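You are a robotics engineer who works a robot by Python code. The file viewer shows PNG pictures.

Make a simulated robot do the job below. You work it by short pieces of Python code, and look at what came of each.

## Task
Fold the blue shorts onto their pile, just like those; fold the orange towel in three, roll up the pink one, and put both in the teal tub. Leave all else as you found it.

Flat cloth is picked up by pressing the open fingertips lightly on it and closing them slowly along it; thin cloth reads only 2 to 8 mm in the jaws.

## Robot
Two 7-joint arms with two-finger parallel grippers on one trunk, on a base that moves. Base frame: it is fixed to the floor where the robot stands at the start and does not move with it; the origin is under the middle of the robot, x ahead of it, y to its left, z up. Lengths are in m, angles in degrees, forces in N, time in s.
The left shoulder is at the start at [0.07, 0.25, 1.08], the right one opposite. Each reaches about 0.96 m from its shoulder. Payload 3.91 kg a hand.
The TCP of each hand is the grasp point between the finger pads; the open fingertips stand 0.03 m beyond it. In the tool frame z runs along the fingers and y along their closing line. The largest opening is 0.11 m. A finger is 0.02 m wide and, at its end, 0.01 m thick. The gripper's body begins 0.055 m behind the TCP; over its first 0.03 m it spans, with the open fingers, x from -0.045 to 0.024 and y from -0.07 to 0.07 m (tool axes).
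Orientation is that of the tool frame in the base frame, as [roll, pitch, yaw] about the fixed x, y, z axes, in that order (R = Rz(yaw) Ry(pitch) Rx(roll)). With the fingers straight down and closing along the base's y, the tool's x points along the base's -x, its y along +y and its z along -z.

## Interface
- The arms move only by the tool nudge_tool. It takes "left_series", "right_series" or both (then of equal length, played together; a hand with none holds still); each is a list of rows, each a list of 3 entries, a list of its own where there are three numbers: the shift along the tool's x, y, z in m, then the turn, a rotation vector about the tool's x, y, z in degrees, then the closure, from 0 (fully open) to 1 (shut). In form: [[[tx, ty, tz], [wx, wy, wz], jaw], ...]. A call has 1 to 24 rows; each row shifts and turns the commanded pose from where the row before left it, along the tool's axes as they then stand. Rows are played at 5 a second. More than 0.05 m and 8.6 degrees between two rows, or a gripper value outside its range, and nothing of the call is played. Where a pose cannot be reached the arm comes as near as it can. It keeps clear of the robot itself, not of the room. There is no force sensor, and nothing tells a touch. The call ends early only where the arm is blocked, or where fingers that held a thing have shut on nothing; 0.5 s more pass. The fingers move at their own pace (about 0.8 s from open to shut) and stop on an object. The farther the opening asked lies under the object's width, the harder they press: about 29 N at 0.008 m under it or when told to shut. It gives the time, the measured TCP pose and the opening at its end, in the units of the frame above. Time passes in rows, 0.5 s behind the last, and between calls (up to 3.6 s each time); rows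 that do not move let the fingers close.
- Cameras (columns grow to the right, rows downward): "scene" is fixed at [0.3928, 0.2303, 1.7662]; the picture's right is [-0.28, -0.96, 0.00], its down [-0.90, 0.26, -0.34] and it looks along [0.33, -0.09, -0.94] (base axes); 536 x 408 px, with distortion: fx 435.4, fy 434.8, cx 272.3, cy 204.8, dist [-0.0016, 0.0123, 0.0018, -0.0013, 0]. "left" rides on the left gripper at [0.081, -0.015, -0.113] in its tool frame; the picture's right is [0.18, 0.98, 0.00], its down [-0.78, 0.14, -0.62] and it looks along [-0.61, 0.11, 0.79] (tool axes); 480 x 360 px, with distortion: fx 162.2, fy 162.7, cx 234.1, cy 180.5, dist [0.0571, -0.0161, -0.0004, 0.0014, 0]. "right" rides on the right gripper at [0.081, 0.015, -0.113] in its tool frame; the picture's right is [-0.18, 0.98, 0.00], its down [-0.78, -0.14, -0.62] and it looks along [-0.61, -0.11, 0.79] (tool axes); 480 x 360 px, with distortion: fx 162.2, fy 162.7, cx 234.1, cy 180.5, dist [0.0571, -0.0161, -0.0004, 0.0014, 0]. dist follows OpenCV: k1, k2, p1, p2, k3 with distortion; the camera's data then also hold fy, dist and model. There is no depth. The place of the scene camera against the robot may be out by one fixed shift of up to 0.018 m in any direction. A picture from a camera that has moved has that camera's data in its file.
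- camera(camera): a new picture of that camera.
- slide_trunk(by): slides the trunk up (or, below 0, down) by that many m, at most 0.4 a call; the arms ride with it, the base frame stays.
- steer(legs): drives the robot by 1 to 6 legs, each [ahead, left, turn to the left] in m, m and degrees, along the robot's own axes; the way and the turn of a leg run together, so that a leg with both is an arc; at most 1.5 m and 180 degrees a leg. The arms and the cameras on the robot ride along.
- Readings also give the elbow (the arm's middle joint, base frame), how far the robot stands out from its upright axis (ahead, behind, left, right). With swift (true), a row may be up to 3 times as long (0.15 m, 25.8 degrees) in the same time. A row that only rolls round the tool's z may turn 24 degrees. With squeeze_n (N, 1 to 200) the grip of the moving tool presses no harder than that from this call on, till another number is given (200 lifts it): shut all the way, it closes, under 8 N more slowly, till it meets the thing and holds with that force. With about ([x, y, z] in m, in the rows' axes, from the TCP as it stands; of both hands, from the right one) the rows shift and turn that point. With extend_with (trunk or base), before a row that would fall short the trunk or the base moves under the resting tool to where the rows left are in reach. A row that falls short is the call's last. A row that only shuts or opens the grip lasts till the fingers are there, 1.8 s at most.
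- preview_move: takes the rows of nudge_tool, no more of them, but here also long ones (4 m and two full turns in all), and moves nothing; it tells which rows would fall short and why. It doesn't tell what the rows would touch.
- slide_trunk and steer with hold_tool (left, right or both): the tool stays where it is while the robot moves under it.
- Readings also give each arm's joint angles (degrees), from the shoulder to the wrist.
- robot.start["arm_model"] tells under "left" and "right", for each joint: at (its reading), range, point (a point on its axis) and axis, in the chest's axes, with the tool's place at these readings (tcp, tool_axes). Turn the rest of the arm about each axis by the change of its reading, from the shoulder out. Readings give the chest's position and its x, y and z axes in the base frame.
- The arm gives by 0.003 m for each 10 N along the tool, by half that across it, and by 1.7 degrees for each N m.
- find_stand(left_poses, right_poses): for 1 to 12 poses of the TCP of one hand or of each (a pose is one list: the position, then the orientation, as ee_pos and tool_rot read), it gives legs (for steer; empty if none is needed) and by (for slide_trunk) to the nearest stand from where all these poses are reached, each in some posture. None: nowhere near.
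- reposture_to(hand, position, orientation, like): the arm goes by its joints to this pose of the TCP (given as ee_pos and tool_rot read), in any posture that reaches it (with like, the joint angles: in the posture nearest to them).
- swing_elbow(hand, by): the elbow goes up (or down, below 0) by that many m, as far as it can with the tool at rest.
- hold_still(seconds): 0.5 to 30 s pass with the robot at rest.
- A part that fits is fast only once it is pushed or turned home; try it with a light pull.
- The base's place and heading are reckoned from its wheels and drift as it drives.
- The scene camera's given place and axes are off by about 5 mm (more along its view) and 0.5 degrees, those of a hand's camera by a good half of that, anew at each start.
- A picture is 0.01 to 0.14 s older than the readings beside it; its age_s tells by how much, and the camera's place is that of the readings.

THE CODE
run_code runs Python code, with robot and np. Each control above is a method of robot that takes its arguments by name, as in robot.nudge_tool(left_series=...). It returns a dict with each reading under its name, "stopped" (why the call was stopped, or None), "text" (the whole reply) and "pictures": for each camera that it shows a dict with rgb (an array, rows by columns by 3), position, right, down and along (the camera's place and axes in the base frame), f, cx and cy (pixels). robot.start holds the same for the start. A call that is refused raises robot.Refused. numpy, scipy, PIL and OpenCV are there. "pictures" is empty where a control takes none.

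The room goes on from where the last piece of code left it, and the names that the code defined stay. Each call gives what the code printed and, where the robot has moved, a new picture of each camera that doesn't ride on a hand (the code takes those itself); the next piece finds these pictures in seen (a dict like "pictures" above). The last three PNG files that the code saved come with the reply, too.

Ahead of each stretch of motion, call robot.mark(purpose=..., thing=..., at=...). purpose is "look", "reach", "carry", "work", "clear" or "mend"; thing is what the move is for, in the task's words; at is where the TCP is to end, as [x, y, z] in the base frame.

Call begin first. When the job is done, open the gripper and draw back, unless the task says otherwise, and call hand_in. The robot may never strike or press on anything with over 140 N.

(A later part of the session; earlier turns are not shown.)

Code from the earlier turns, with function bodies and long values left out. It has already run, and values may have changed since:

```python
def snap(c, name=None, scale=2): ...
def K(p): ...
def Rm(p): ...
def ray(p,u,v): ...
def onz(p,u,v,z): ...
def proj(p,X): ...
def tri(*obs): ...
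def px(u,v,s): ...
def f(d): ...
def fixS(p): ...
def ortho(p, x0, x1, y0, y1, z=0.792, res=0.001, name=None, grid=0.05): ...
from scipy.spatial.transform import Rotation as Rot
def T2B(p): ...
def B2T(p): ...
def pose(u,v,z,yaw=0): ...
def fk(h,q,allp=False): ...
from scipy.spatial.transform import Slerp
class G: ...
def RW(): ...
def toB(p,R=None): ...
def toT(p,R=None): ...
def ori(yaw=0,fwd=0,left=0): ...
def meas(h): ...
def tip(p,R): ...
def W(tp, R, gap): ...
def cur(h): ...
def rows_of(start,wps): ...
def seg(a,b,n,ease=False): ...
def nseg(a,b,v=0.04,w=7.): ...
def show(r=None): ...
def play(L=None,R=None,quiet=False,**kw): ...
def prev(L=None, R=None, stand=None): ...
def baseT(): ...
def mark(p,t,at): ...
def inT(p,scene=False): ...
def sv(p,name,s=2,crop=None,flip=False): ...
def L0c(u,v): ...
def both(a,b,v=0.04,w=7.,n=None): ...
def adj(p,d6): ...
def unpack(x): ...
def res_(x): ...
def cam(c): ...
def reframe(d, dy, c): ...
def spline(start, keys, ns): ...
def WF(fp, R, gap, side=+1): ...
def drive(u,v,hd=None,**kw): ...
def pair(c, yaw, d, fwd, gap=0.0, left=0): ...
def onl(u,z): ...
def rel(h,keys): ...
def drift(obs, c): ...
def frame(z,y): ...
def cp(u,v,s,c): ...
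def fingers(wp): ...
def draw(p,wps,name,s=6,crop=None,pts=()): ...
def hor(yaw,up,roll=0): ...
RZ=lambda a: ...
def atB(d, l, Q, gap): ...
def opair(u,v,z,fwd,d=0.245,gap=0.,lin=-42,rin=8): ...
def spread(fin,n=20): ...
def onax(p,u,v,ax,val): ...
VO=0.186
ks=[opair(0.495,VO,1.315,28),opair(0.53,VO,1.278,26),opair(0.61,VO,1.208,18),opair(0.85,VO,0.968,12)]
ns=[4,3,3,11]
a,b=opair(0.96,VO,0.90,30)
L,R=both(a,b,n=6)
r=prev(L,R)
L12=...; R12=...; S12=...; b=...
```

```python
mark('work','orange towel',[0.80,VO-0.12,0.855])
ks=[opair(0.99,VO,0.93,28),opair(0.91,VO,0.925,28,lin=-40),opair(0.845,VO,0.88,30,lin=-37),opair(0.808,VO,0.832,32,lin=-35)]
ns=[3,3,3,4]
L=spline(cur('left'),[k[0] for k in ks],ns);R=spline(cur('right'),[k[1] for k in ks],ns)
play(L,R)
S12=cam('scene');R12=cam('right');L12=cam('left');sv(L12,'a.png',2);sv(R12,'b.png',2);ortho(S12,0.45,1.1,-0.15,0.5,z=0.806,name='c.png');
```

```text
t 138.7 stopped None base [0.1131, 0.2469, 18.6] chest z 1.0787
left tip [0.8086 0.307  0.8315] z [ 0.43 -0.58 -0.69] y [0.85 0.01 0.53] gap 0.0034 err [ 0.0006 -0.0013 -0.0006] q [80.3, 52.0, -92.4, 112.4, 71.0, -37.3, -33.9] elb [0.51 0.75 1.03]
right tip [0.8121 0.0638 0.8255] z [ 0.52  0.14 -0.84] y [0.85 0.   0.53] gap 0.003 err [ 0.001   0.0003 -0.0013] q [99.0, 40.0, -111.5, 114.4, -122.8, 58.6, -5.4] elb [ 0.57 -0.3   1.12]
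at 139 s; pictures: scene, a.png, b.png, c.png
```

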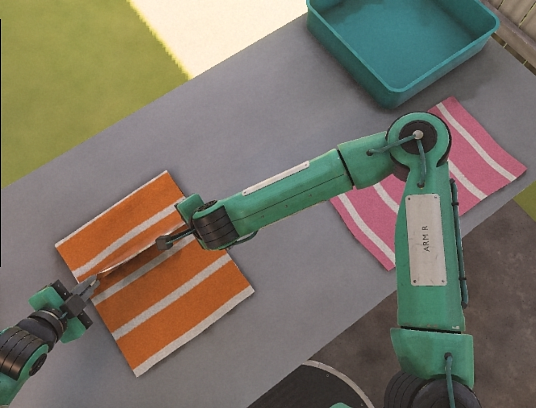

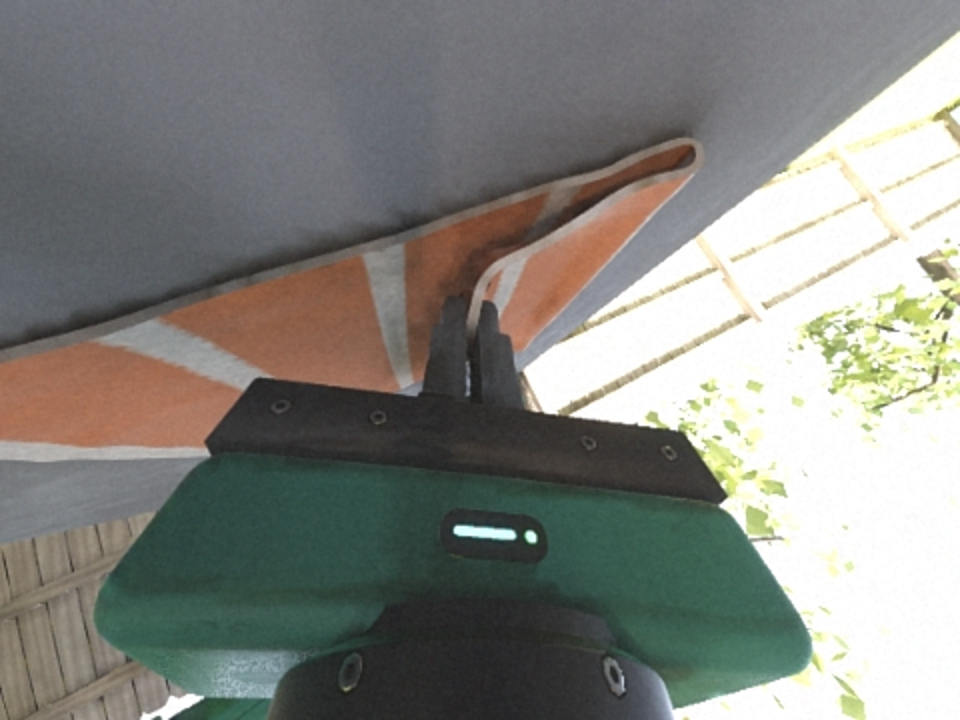

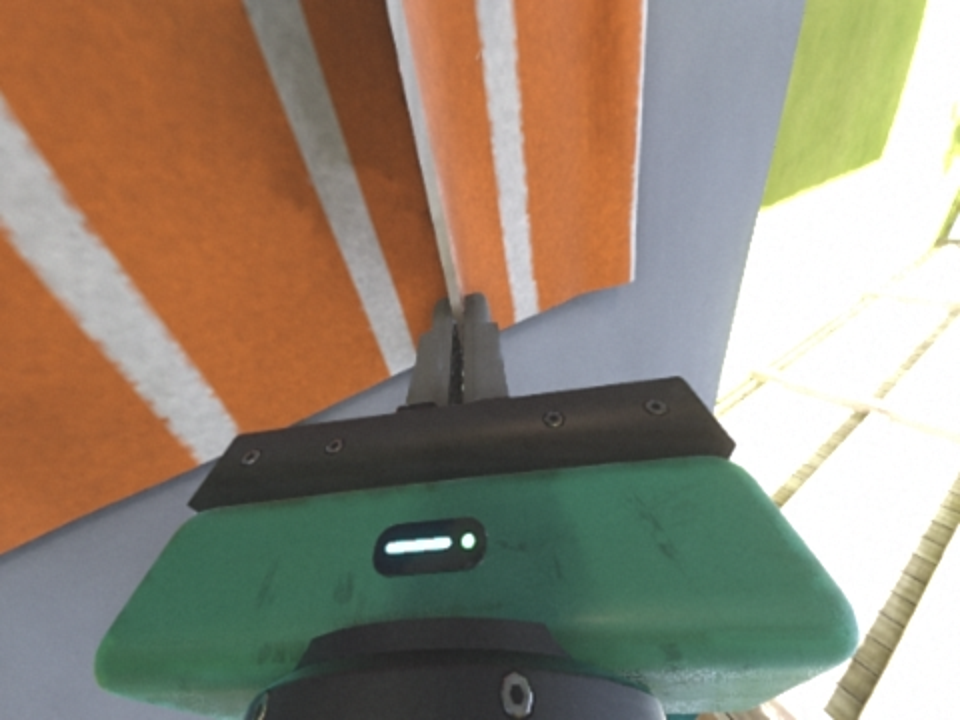

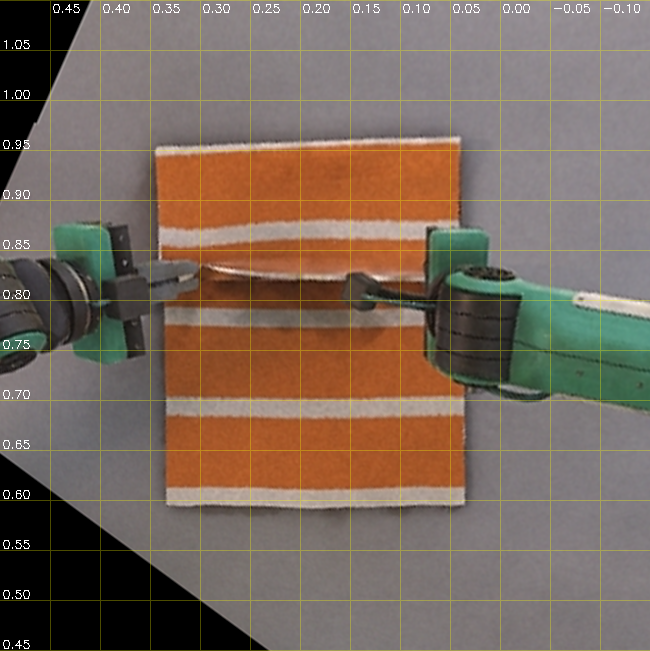

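```python
mark('clear','orange towel',[0.74,VO-0.12,0.89])
L=spline(cur('left'),[W([0.803,0.309,0.836],cur('left')[1],0.025),W([0.765,0.318,0.85],ori(-90,26,-28),0.035)],[2,3])
R=spline(cur('right'),[W([0.806,0.064,0.830],cur('right')[1],0.025),W([0.765,0.063,0.846],ori(-90,26,6),0.035)],[2,3])
L+=spline(L[-1],[W([0.68,0.314,0.858],ori(-90,14,-12),0.042),W([0.612,0.311,0.835],ori(-90,5,0),0.042)],[4,4])
R+=spline(R[-1],[W([0.68,0.062,0.856],ori(-90,14,3),0.042),W([0.612,0.061,0.835],ori(-90,5,0),0.042)],[4,4])
r=prev(L,R)
if 'every row' in r['text']:
    mark('reach','orange towel',[0.61,0.061,0.83])
    play(L,R)
    S12=cam('scene');R12=cam('right');L12=cam('left');sv(L12,'a.png',3);sv(R12,'b.png',3);ortho(S12,0.45,1.1,-0.15,0.5,z=0.806,name='c.png');
```

```text
every row is in reach
t 142.5 stopped None base [0.1131, 0.2469, 18.6] chest z 1.078
left tip [0.6132 0.3087 0.8333] z [ 0.09 -0.   -1.  ] y [1.   0.   0.09] gap 0.0414 err [ 0.0012 -0.0022 -0.0017] q [92.1, 38.9, -96.6, 130.4, 82.5, -84.9, 2.2] elb [0.58 0.68 1.09]
right tip [0.6134 0.0604 0.8336] z [ 0.08 -0.   -1.  ] y [ 1.   -0.    0.08] gap 0.0422 err [ 0.0015 -0.0006 -0.0014] q [104.5, 39.3, -110.0, 131.1, -93.6, 74.7, 1.2] elb [ 0.57 -0.3   1.15]
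at 143 s; pictures: scene, a.png, b.png, c.png
```

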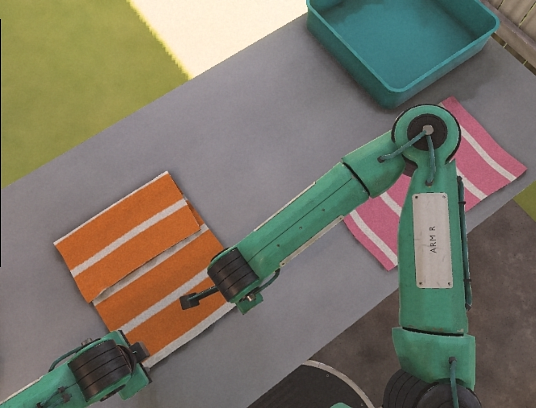

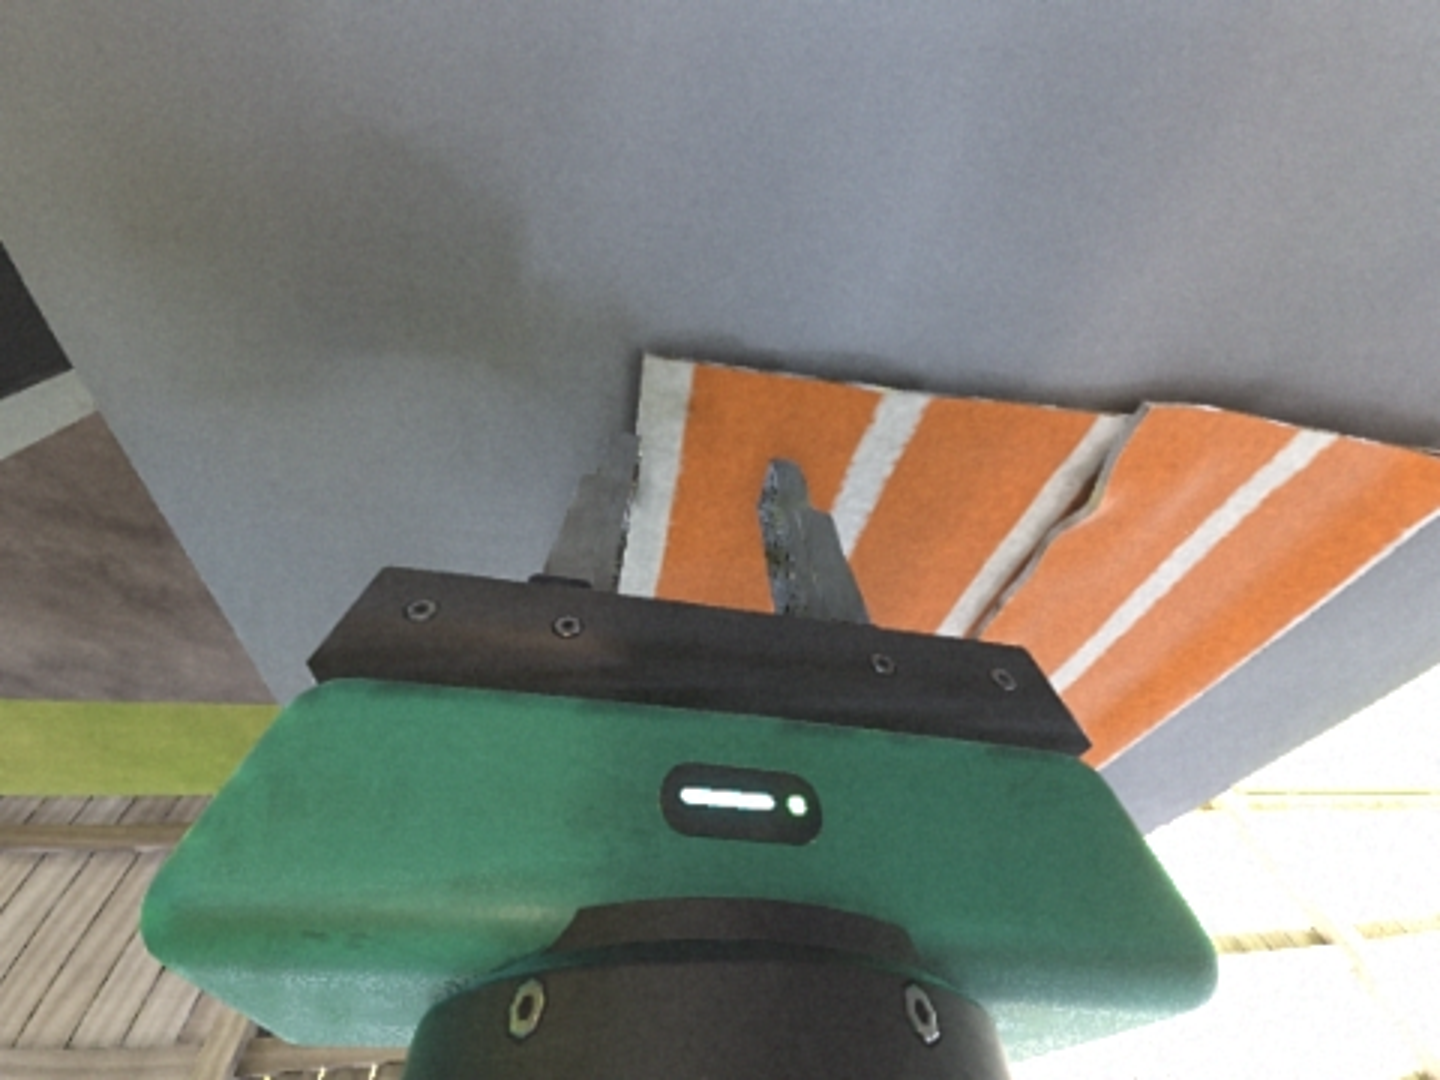

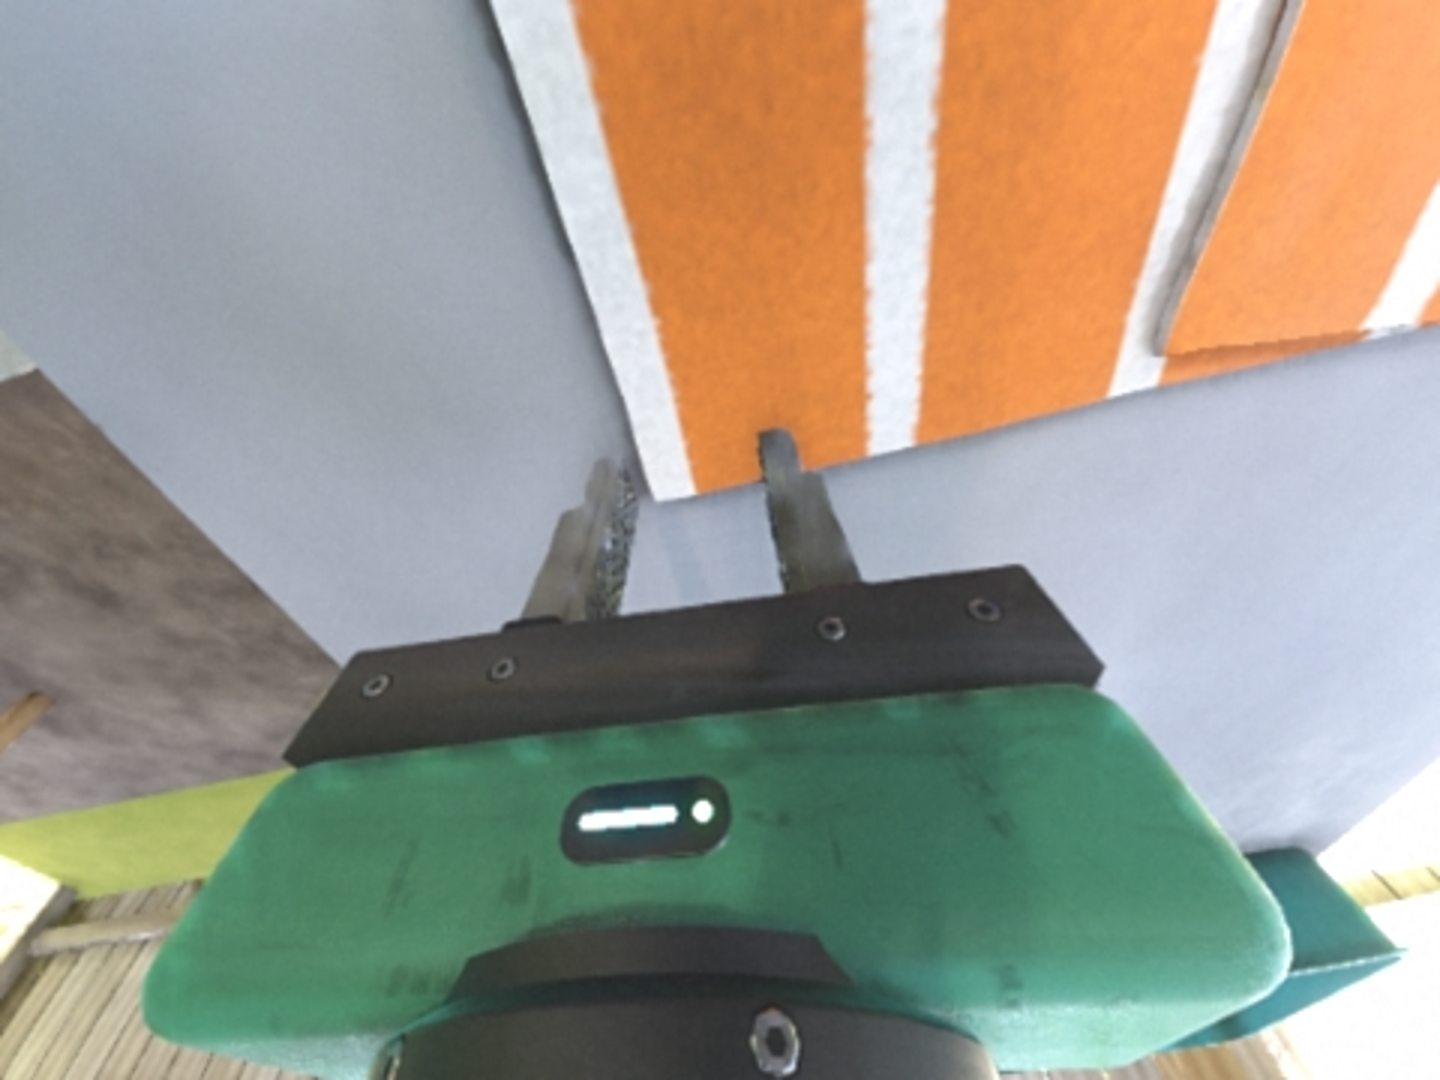

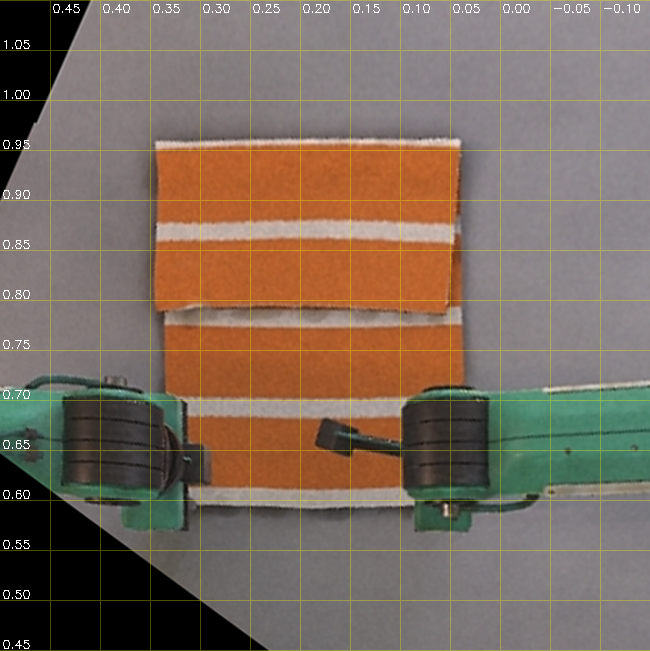

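```python
cl=onz(L12,*px(644,353,3),0.803);cr_=onz(R12,*px(657,502,3),0.803);print(cl,cr_,onz(L12,*px(1145,403,3),0.808),onz(R12,*px(1160,354,3),0.808))
Q=ori(-90,5,0)
uL,uR=cl[0]-0.003+0.02,cr_[0]-0.003+0.02;vL,vR=cl[1]-0.02,cr_[1]+0.02
a=W([uL,vL,0.7985],Q,0.04);b=W([uR,vR,0.7970],Q,0.04)
L,R=both(a,b,n=3);L+=[a];R+=[b]
L+=seg(a,W([uL+0.012,vL,0.7985],ori(-90,3,0),0),6);R+=seg(b,W([uR+0.012,vR,0.797],ori(-90,3,0),0),6)
L+=[L[-1]];R+=[R[-1]]
play(L,R)
S13=cam('scene');R13=cam('right');L13=cam('left');sv(L13,'a.png',6,(150,70,320,220));sv(R13,'b.png',6,(150,70,320,220))
```

```text
[0.58995899 0.3352325  0.803     ] [0.59345717 0.03325443 0.803     ] [0.77639765 0.34595146 0.808     ] [0.78293635 0.05310374 0.808     ]
t 145.2 stopped None base [0.1131, 0.2469, 18.6] chest z 1.0784
left tip [0.6203 0.3129 0.8016] z [ 0.06  0.   -1.  ] y [ 1.   -0.    0.06] gap 0.0049 err [ 0.0011 -0.0024  0.0031] q [88.7, 39.1, -98.5, 127.5, 80.0, -83.2, -0.7] elb [0.58 0.68 1.07]
right tip [0.6219 0.0534 0.8004] z [ 0.05 -0.   -1.  ] y [1.   0.   0.05] gap 0.0065 err [-0.0005  0.0003  0.0034] q [100.5, 39.7, -111.8, 127.9, -96.0, 73.2, -2.2] elb [ 0.57 -0.3   1.13]
at 145 s; pictures: scene, a.png, b.png
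```

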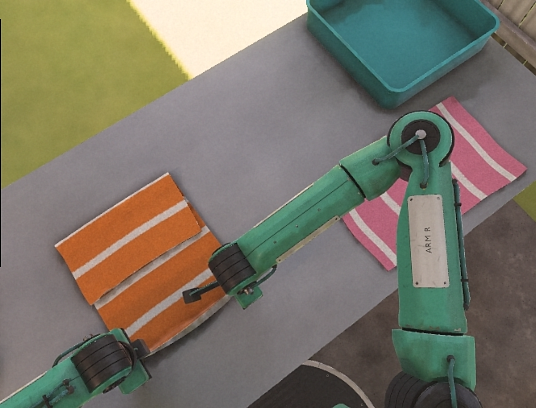

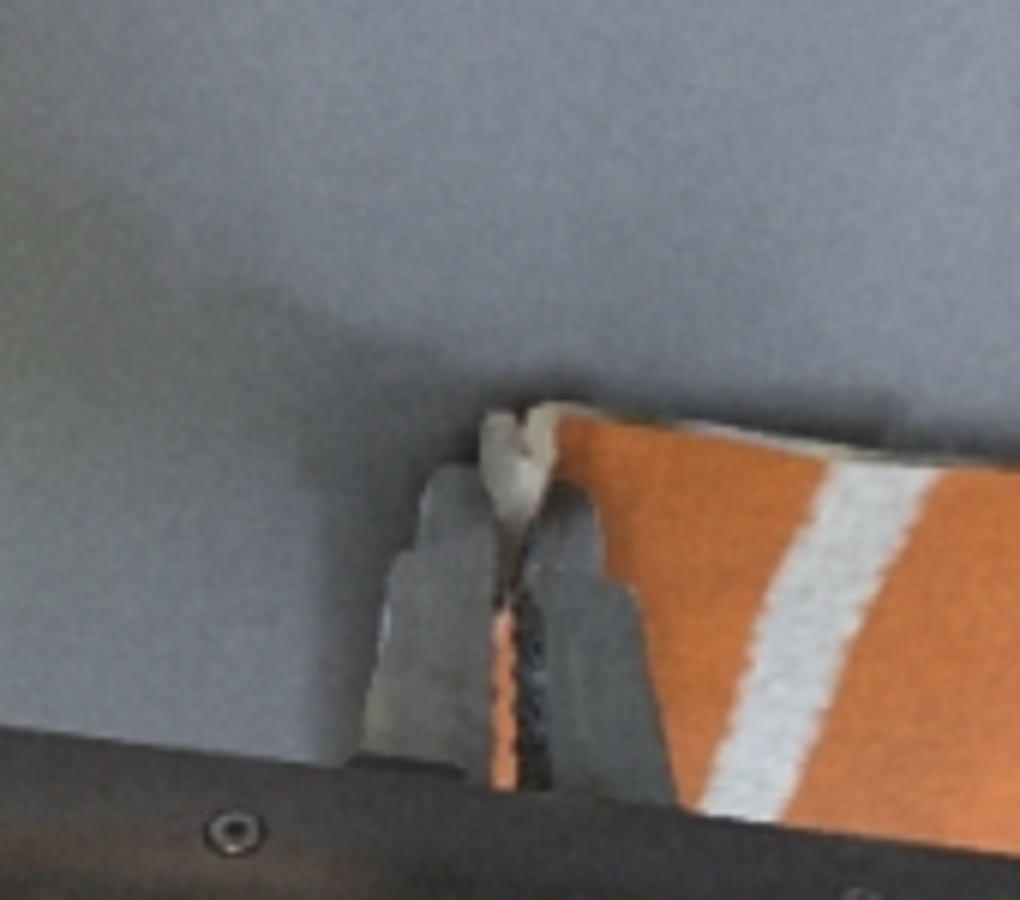

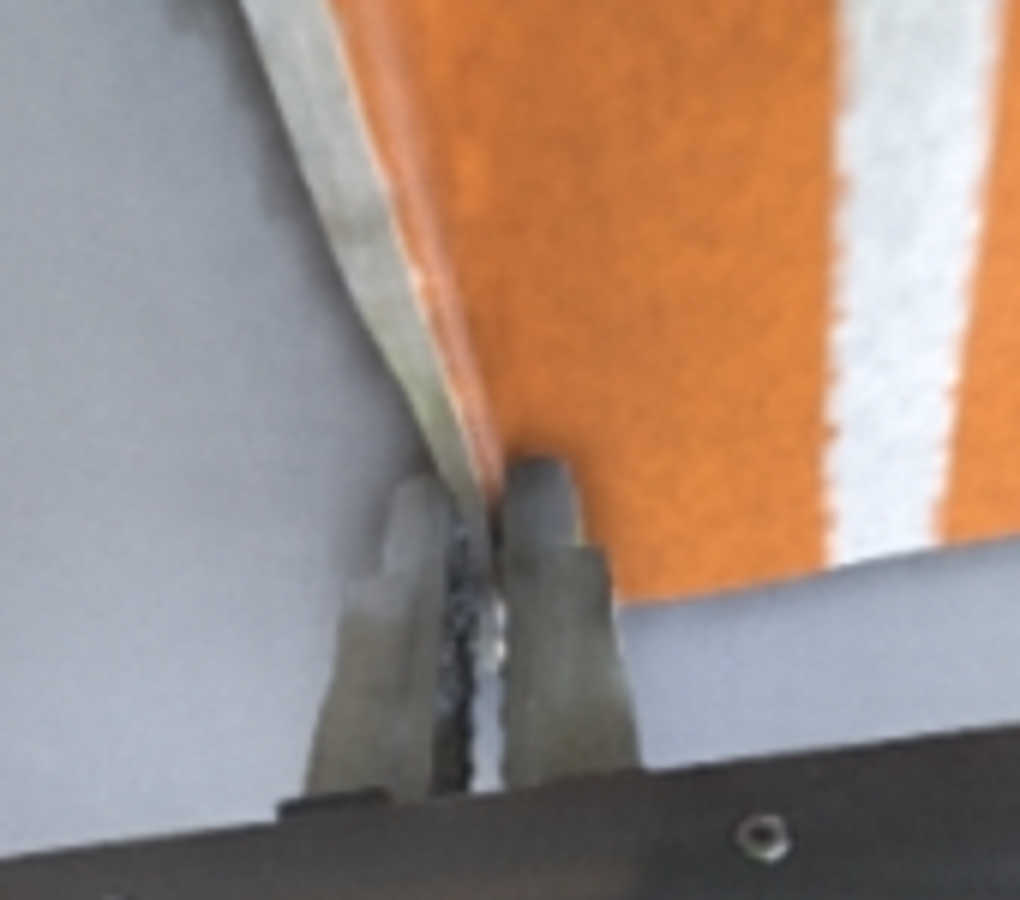

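```python
mark('work','orange towel',[0.91,0.056,0.86])
def two(u,z,fwd,vl,vr,gap=0.,du=0.002): return W([u,vl,z],ori(-90,fwd),gap),W([u+du,vr,z-0.001],ori(-90,fwd),gap)
ks=[two(0.636,0.845,0,0.315,0.054),two(0.70,0.905,-5,0.316,0.055),two(0.79,0.92,-12,0.317,0.056),two(0.862,0.882,-22,0.318,0.057),two(0.897,0.830,-30,0.318,0.057)]
ns=[3,3,3,3,4]
L=spline(cur('left'),[k[0] for k in ks],ns);R=spline(cur('right'),[k[1] for k in ks],ns)
r=prev(L,R)
if 'every row' in r['text']:
    play(L,R)
    S13=cam('scene');R13=cam('right');L13=cam('left');sv(L13,'a.png',2);sv(R13,'b.png',2);ortho(S13,0.45,1.1,-0.15,0.5,z=0.812,name='c.png');
```

```text
every row is in reach
t 149.8 stopped None base [0.1131, 0.2469, 18.6] chest z 1.0777
left tip [0.9013 0.3148 0.8277] z [-0.5   0.   -0.87] y [ 0.87  0.   -0.5 ] gap 0.0046 err [ 0.0043 -0.0032 -0.0023] q [86.7, 1.7, -94.6, 23.6, 104.4, -112.5, -66.0] elb [0.66 0.43 1.05]
right tip [0.9005 0.0547 0.8278] z [-0.5   0.   -0.87] y [ 0.87  0.   -0.5 ] gap 0.0061 err [ 0.0015 -0.0023 -0.0012] q [89.2, 3.4, -106.0, 25.8, -64.6, 110.0, -67.3] elb [ 0.66 -0.06  1.07]
at 150 s; pictures: scene, a.png, b.png, c.png
```

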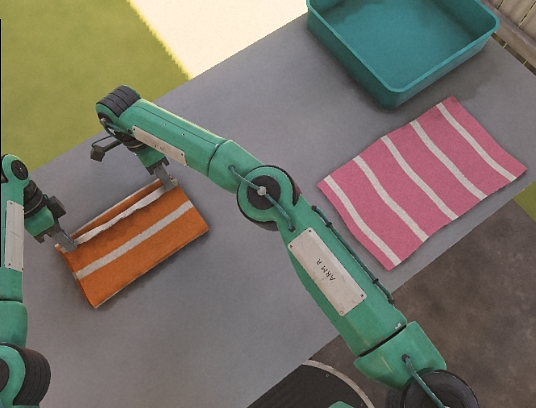

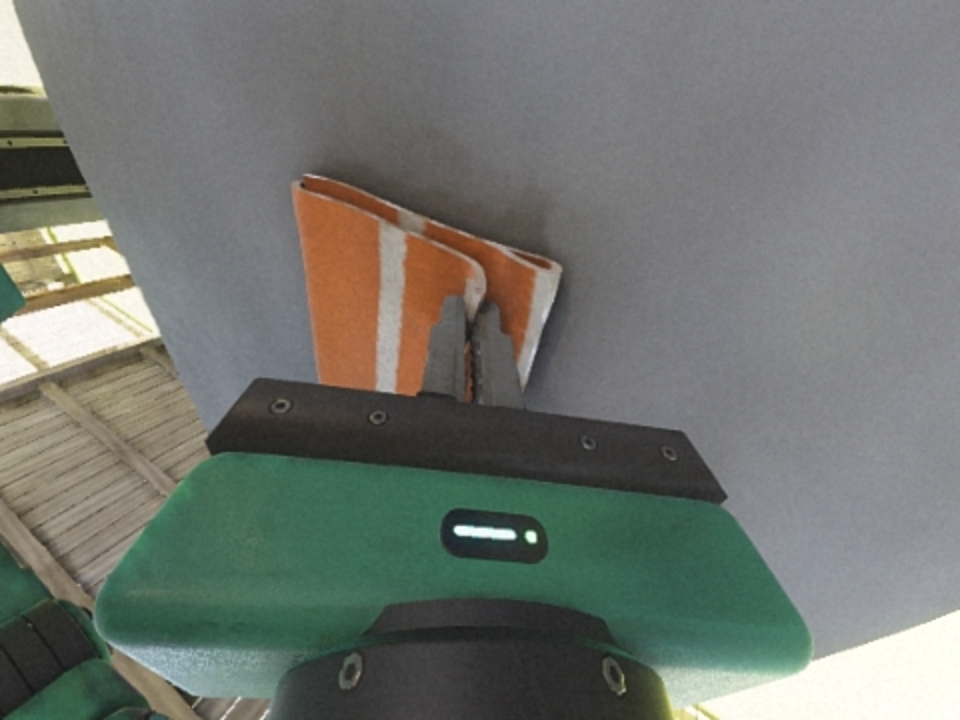

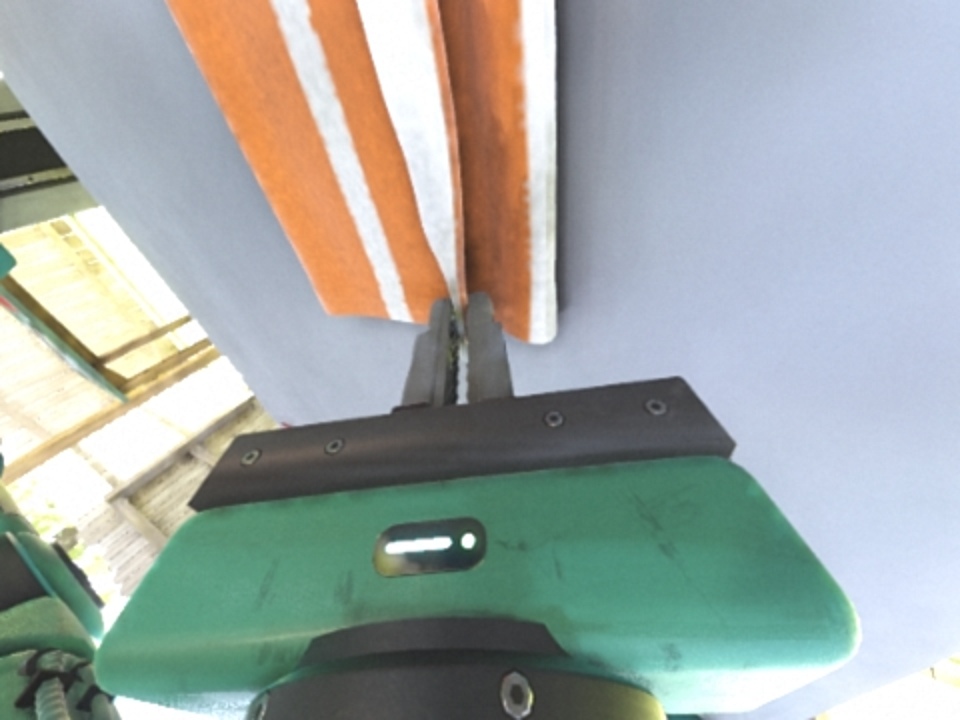

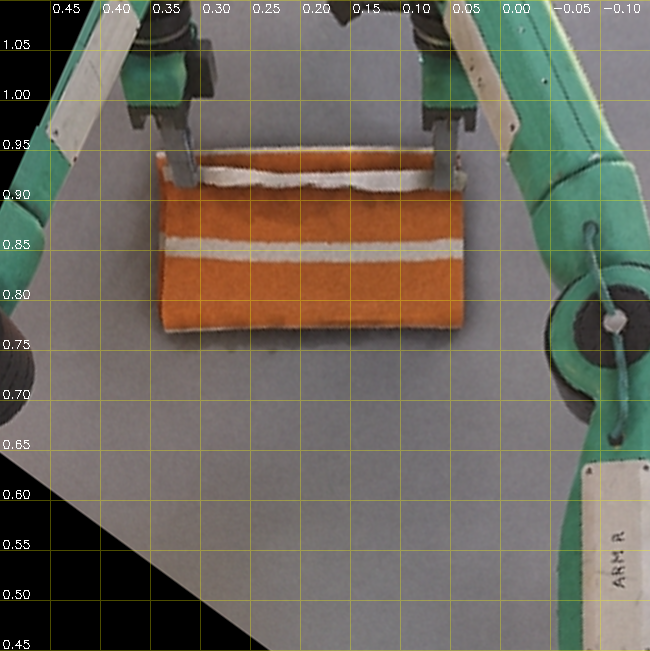

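```python
mark('clear','orange towel',[0.92,0.056,0.87])
a,b=two(0.912,0.840,-14,0.316,0.055,0.07)
L,R=both(a,b,n=4)
play(L,R)
S13=cam('scene');R13=cam('right');L13=cam('left');sv(L13,'a.png',5,(120,60,340,220));sv(R13,'b.png',2);ortho(S13,0.45,1.1,-0.15,0.5,z=0.812,name='c.png');
```

```text
t 151.8 stopped None base [0.1131, 0.2469, 18.6] chest z 1.0789
left tip [0.913  0.3141 0.8387] z [-0.24 -0.   -0.97] y [ 0.97 -0.   -0.24] gap 0.0695 err [ 0.001  -0.0019 -0.0013] q [90.4, 13.3, -95.5, 49.3, 101.9, -97.3, -54.0] elb [0.65 0.51 1.08]
right tip [0.9157 0.0544 0.8376] z [-0.24 -0.   -0.97] y [ 0.97 -0.   -0.24] gap 0.0703 err [ 0.0018 -0.0005 -0.0014] q [94.4, 13.8, -105.7, 49.3, -69.5, 93.3, -56.4] elb [ 0.65 -0.13  1.1 ]
at 152 s; pictures: scene, a.png, b.png, c.png
```

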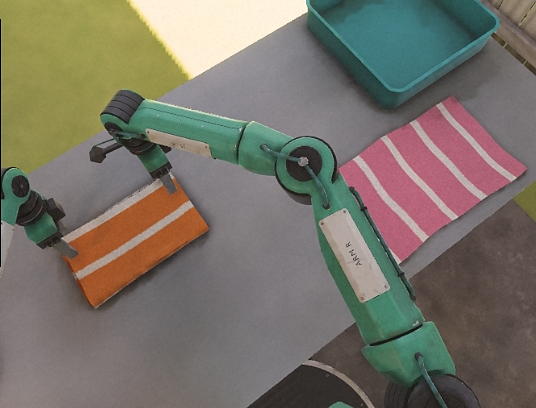

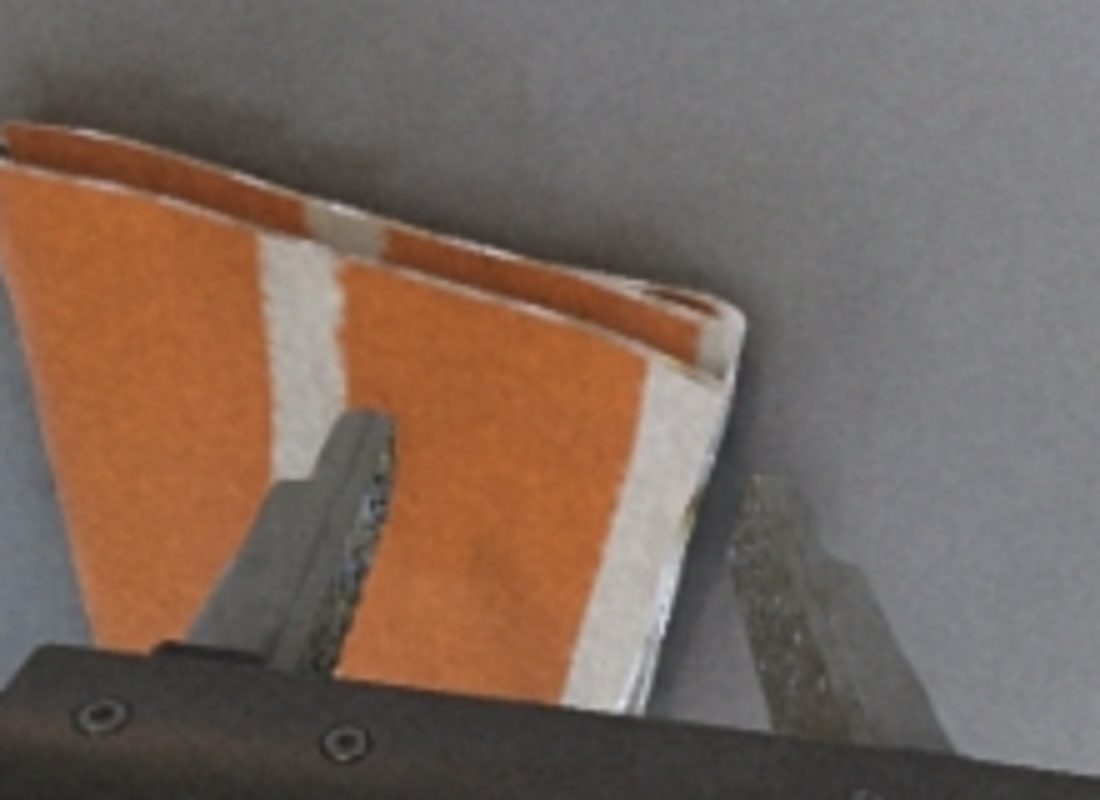

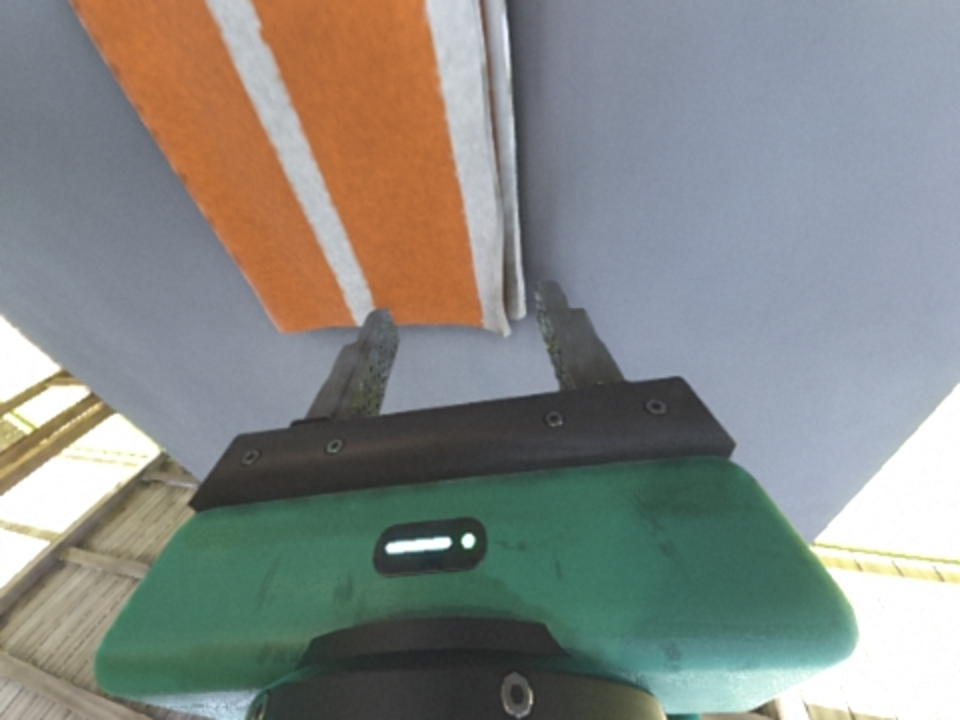

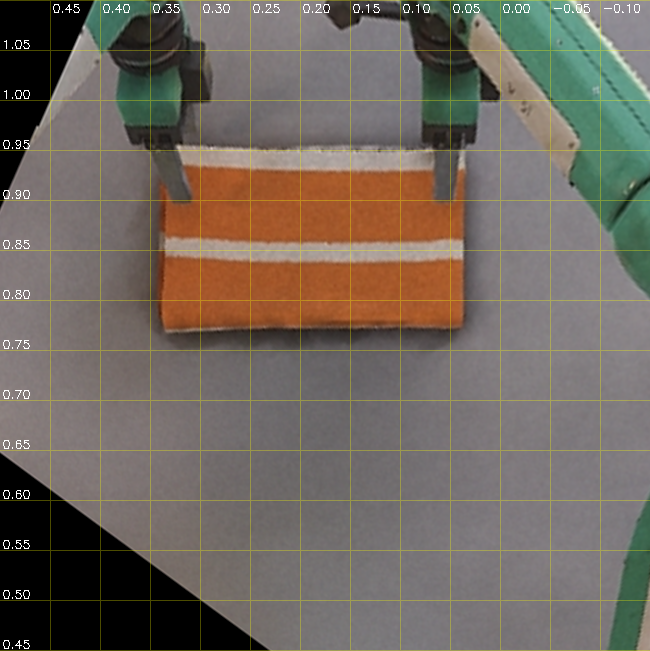

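```python
def ptwo(v,z,left,gap=0.,uf=0.675,un=0.495,sf=-4,sn=8): return W([uf,v,z],ori(0,sf,left),gap),W([un,v,z],ori(0,sn,left),gap)
ks=[ptwo(-0.25,0.93,0),ptwo(-0.25,0.80,0),ptwo(-0.35,0.83,35),ptwo(-0.33,0.80,0),ptwo(-0.33,0.83,55),ptwo(-0.36,0.81,-35),ptwo(-0.42,0.83,55),ptwo(-0.46,0.81,-35),ptwo(-0.5,0.83,55),ptwo(-0.56,0.81,-35),ptwo(-0.62,0.83,55)]
for st in ((0.12,-0.12,-30),(0.12,-0.2,-30),(0.15,-0.15,-40),(0.15,-0.2,-40,0.12),(0.18,-0.15,-50,0.12),(0.1,-0.25,-25,0.12)):
    print(st);prev([k[0] for k in ks],[k[1] for k in ks],st)
```

```text
(0.12, -0.12, -30)
left hand would fall short: row 7, 9, 10, 11 (row 7: joint 2, 3, 6 at its end (1 is at the shoulder); short by 0.008 m and 7.0 degrees; no clear posture reaches the last pose from here; it does with the base 0.212 m ahead and -0.212 to the left; with extend_with the robot looks for a place from which the rows are in reach)
(0.12, -0.2, -30)
left hand would fall short: row 9, 11 (row 9: joint 2, 3, 6 at its end (1 is at the shoulder); short by 0.007 m and 7.0 degrees; no clear posture reaches the last pose from here; it does with the base 0.141 m ahead and -0.141 to the left; with extend_with the robot looks for a place from which the rows are in reach)
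(0.15, -0.15, -40)
left hand would fall short: row 9, 11 (row 9: joint 3, 6 at its end (1 is at the shoulder); short by 0.006 m and 5.0 degrees; no clear posture reaches the last pose from here; it does with the base 0.2 m ahead and 0.0 to the left; with extend_with the robot looks for a place from which the rows are in reach)
(0.15, -0.2, -40, 0.12)
left hand would fall short: row 11 (row 11: the arm is stretched; short by 0.025 m and 21.0 degrees; no clear posture reaches the last pose from here; it does with the base 0.2 m ahead and 0.0 to the left; with extend_with the robot looks for a place from which the rows are in reach)
right hand would fall short: row 11 (row 11: joint 7 at its end (1 is at the shoulder); short by 0.018 m and 16.0 degrees; another posture of the arm reaches the last pose; with extend_with the robot looks for a place from which the rows are in reach)
(0.18, -0.15, -50, 0.12)
left hand would fall short: row 11 (row 11: the arm is stretched; short by 0.022 m and 19.0 degrees; no clear posture reaches the last pose from here; it does with the base 0.2 m ahead and 0.0 to the left; with extend_with the robot looks for a place from which the rows are in reach)
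right hand would fall short: row 9, 11 (row 9: joint 7 at its end (1 is at the shoulder); short by 0.005 m and 6.0 degrees; another posture of the arm reaches the last pose; with extend_with the robot looks for a place from which the rows are in reach)
(0.1, -0.25, -25, 0.12)
left hand would fall short: row 9, 10, 11 (row 9: joint 2, 6 at its end (1 is at the shoulder); short by 0.007 m and 7.0 degrees; no clear posture reaches the last pose from here; it does with the base 0.141 m ahead and -0.141 to the left; with extend_with the robot looks for a place from which the rows are in reach)
at 152 s; pictures: scene
```

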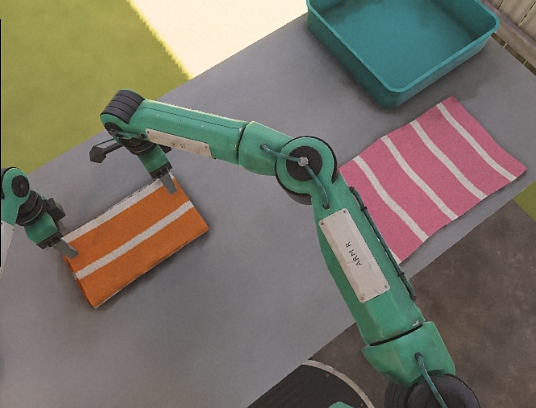

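```python
def before(wp,st):
    b=baseT();M=RZ(b[2]-st[2]);return (M@(wp[0]-[st[0],st[1],0])+[b[0],b[1],0],M@wp[1],wp[2])
stP=(0.12,-0.2,-30)
a,b=ptwo(-0.24,0.90,0,0.04)
a,b=before(a,stP),before(b,stP)
k=two(0.89,0.90,-8,0.33,0.07,0.06)
L=spline(cur('left'),[(k[0][0],ori(-70,-8),k[0][2]),a],[3,14]);R=spline(cur('right'),[(k[1][0],ori(-70,-8),k[1][2]),b],[3,14])
print(tip(*a[:2]),tip(*b[:2]))
r=prev(L,R)
if 'every row' in r['text']:
    mark('reach','pink towel',[0.495,-0.25,0.83])
    play(L,R)
    S14=cam('scene')
    drive(*stP)
    S15=cam('scene');R15=cam('right');L15=cam('left');sv(L15,'a.png',3);sv(R15,'b.png',3);ortho(S15,0.4,1.1,-0.8,0.4,z=0.803,name='c.png');
```

```text
[0.6872752  0.43866865 0.9       ] [0.53139328 0.34866404 0.9       ]
every row is in reach
Traceback (most recent call last):
  File "code65", line 13, in <module>
    play(L,R)
    ~~~~^^^^^
  File "code6", line 50, in play
    r=robot.nudge_tool(**a,**kw);g.st=r
Refused: row 17 steps farther than a row can; nothing moved
at 152 s; pictures: scene
```

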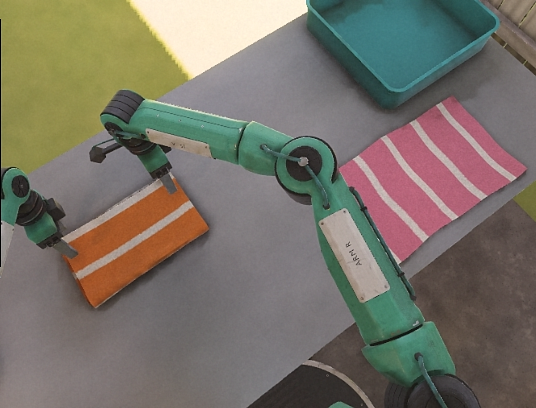

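```python
def spline(start,keys,ns):
    from scipy.interpolate import CubicHermiteSpline,PchipInterpolator
    K_=[start]+keys;t=np.r_[0,np.cumsum(ns)];P=np.array([tip(k[0],k[1]) for k in K_])
    d=PchipInterpolator(t,P).derivative()(t);d[-1]=0.4*(P[-1]-P[-2])/ns[-1];d[0]=0.7*(P[1]-P[0])/ns[0]
    f=CubicHermiteSpline(t,P,d);sl=Slerp(t,Rot.from_matrix([k[1] for k in K_]));out=[]
    for i in range(1,t[-1]+1):
        R=sl(i).as_matrix();out.append((f(i)-0.03*R[:,2],R,float(np.interp(i,t,[k[2] for k in K_]))))
    return out
def chk(h,w):
    r=rows_of(cur(h),w);return round(max(np.linalg.norm(x[0]) for x in r),3),round(max(np.linalg.norm(x[1]) for x in r),1)
L=spline(cur('left'),[(k[0][0],ori(-70,-8),k[0][2]),a],[3,16]);R=spline(cur('right'),[(k[1][0],ori(-70,-8),k[1][2]),b],[3,16])
print(chk('left',L),chk('right',R))
mark('reach','pink towel',[0.495,-0.25,0.83])
if play(L,R):
    S14=cam('scene')
    drive(*stP)
    S15=cam('scene');R15=cam('right');L15=cam('left');sv(L15,'a.png',3);sv(R15,'b.png',3);ortho(S15,0.4,1.1,-0.8,0.4,z=0.803,name='c.png');
```

```text
(np.float64(0.028), np.float64(7.0)) (np.float64(0.037), np.float64(7.0))
t 157.1 stopped None base [0.1131, 0.2469, 18.6] chest z 1.0785
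left tip [0.6891 0.4365 0.8985] z [-0.06 -0.04 -1.  ] y [-0.5   0.87  0.  ] gap 0.0395 err [ 0.0019 -0.0021 -0.0015] q [104.3, 54.1, -101.0, 115.7, 101.7, -86.9, 90.4] elb [0.5  0.76 1.14]
right tip [0.5335 0.347  0.8984] z [ 0.12  0.07 -0.99] y [-0.5   0.86  0.  ] gap 0.0391 err [ 0.0022 -0.0016 -0.0016] q [105.5, -4.2, -94.4, 112.5, -85.7, 78.6, -93.7] elb [ 0.64 -0.01  1.18]
[0.0385040851508759, -0.40415777417927923, -30.00169480464794]
t 159.7 stopped None base [0.1743, -0.1529, -11.5] chest z 1.0785
left tip [ 0.6745 -0.2412  0.898 ] z [-0.07 -0.   -1.  ] y [ 0.  1. -0.] gap 0.0395 err None q [104.3, 54.2, -101.0, 115.8, 101.6, -86.9, 90.3] elb [0.67 0.13 1.14]
right tip [ 0.4944 -0.2403  0.8986] z [ 0.13 -0.   -0.99] y [-0.  1. -0.] gap 0.0391 err None q [105.5, -4.3, -94.3, 112.4, -85.7, 78.6, -93.8] elb [ 0.41 -0.6   1.18]
[  0.117  -0.203 -30.098]
at 160 s; pictures: scene, a.png, b.png, c.png
```

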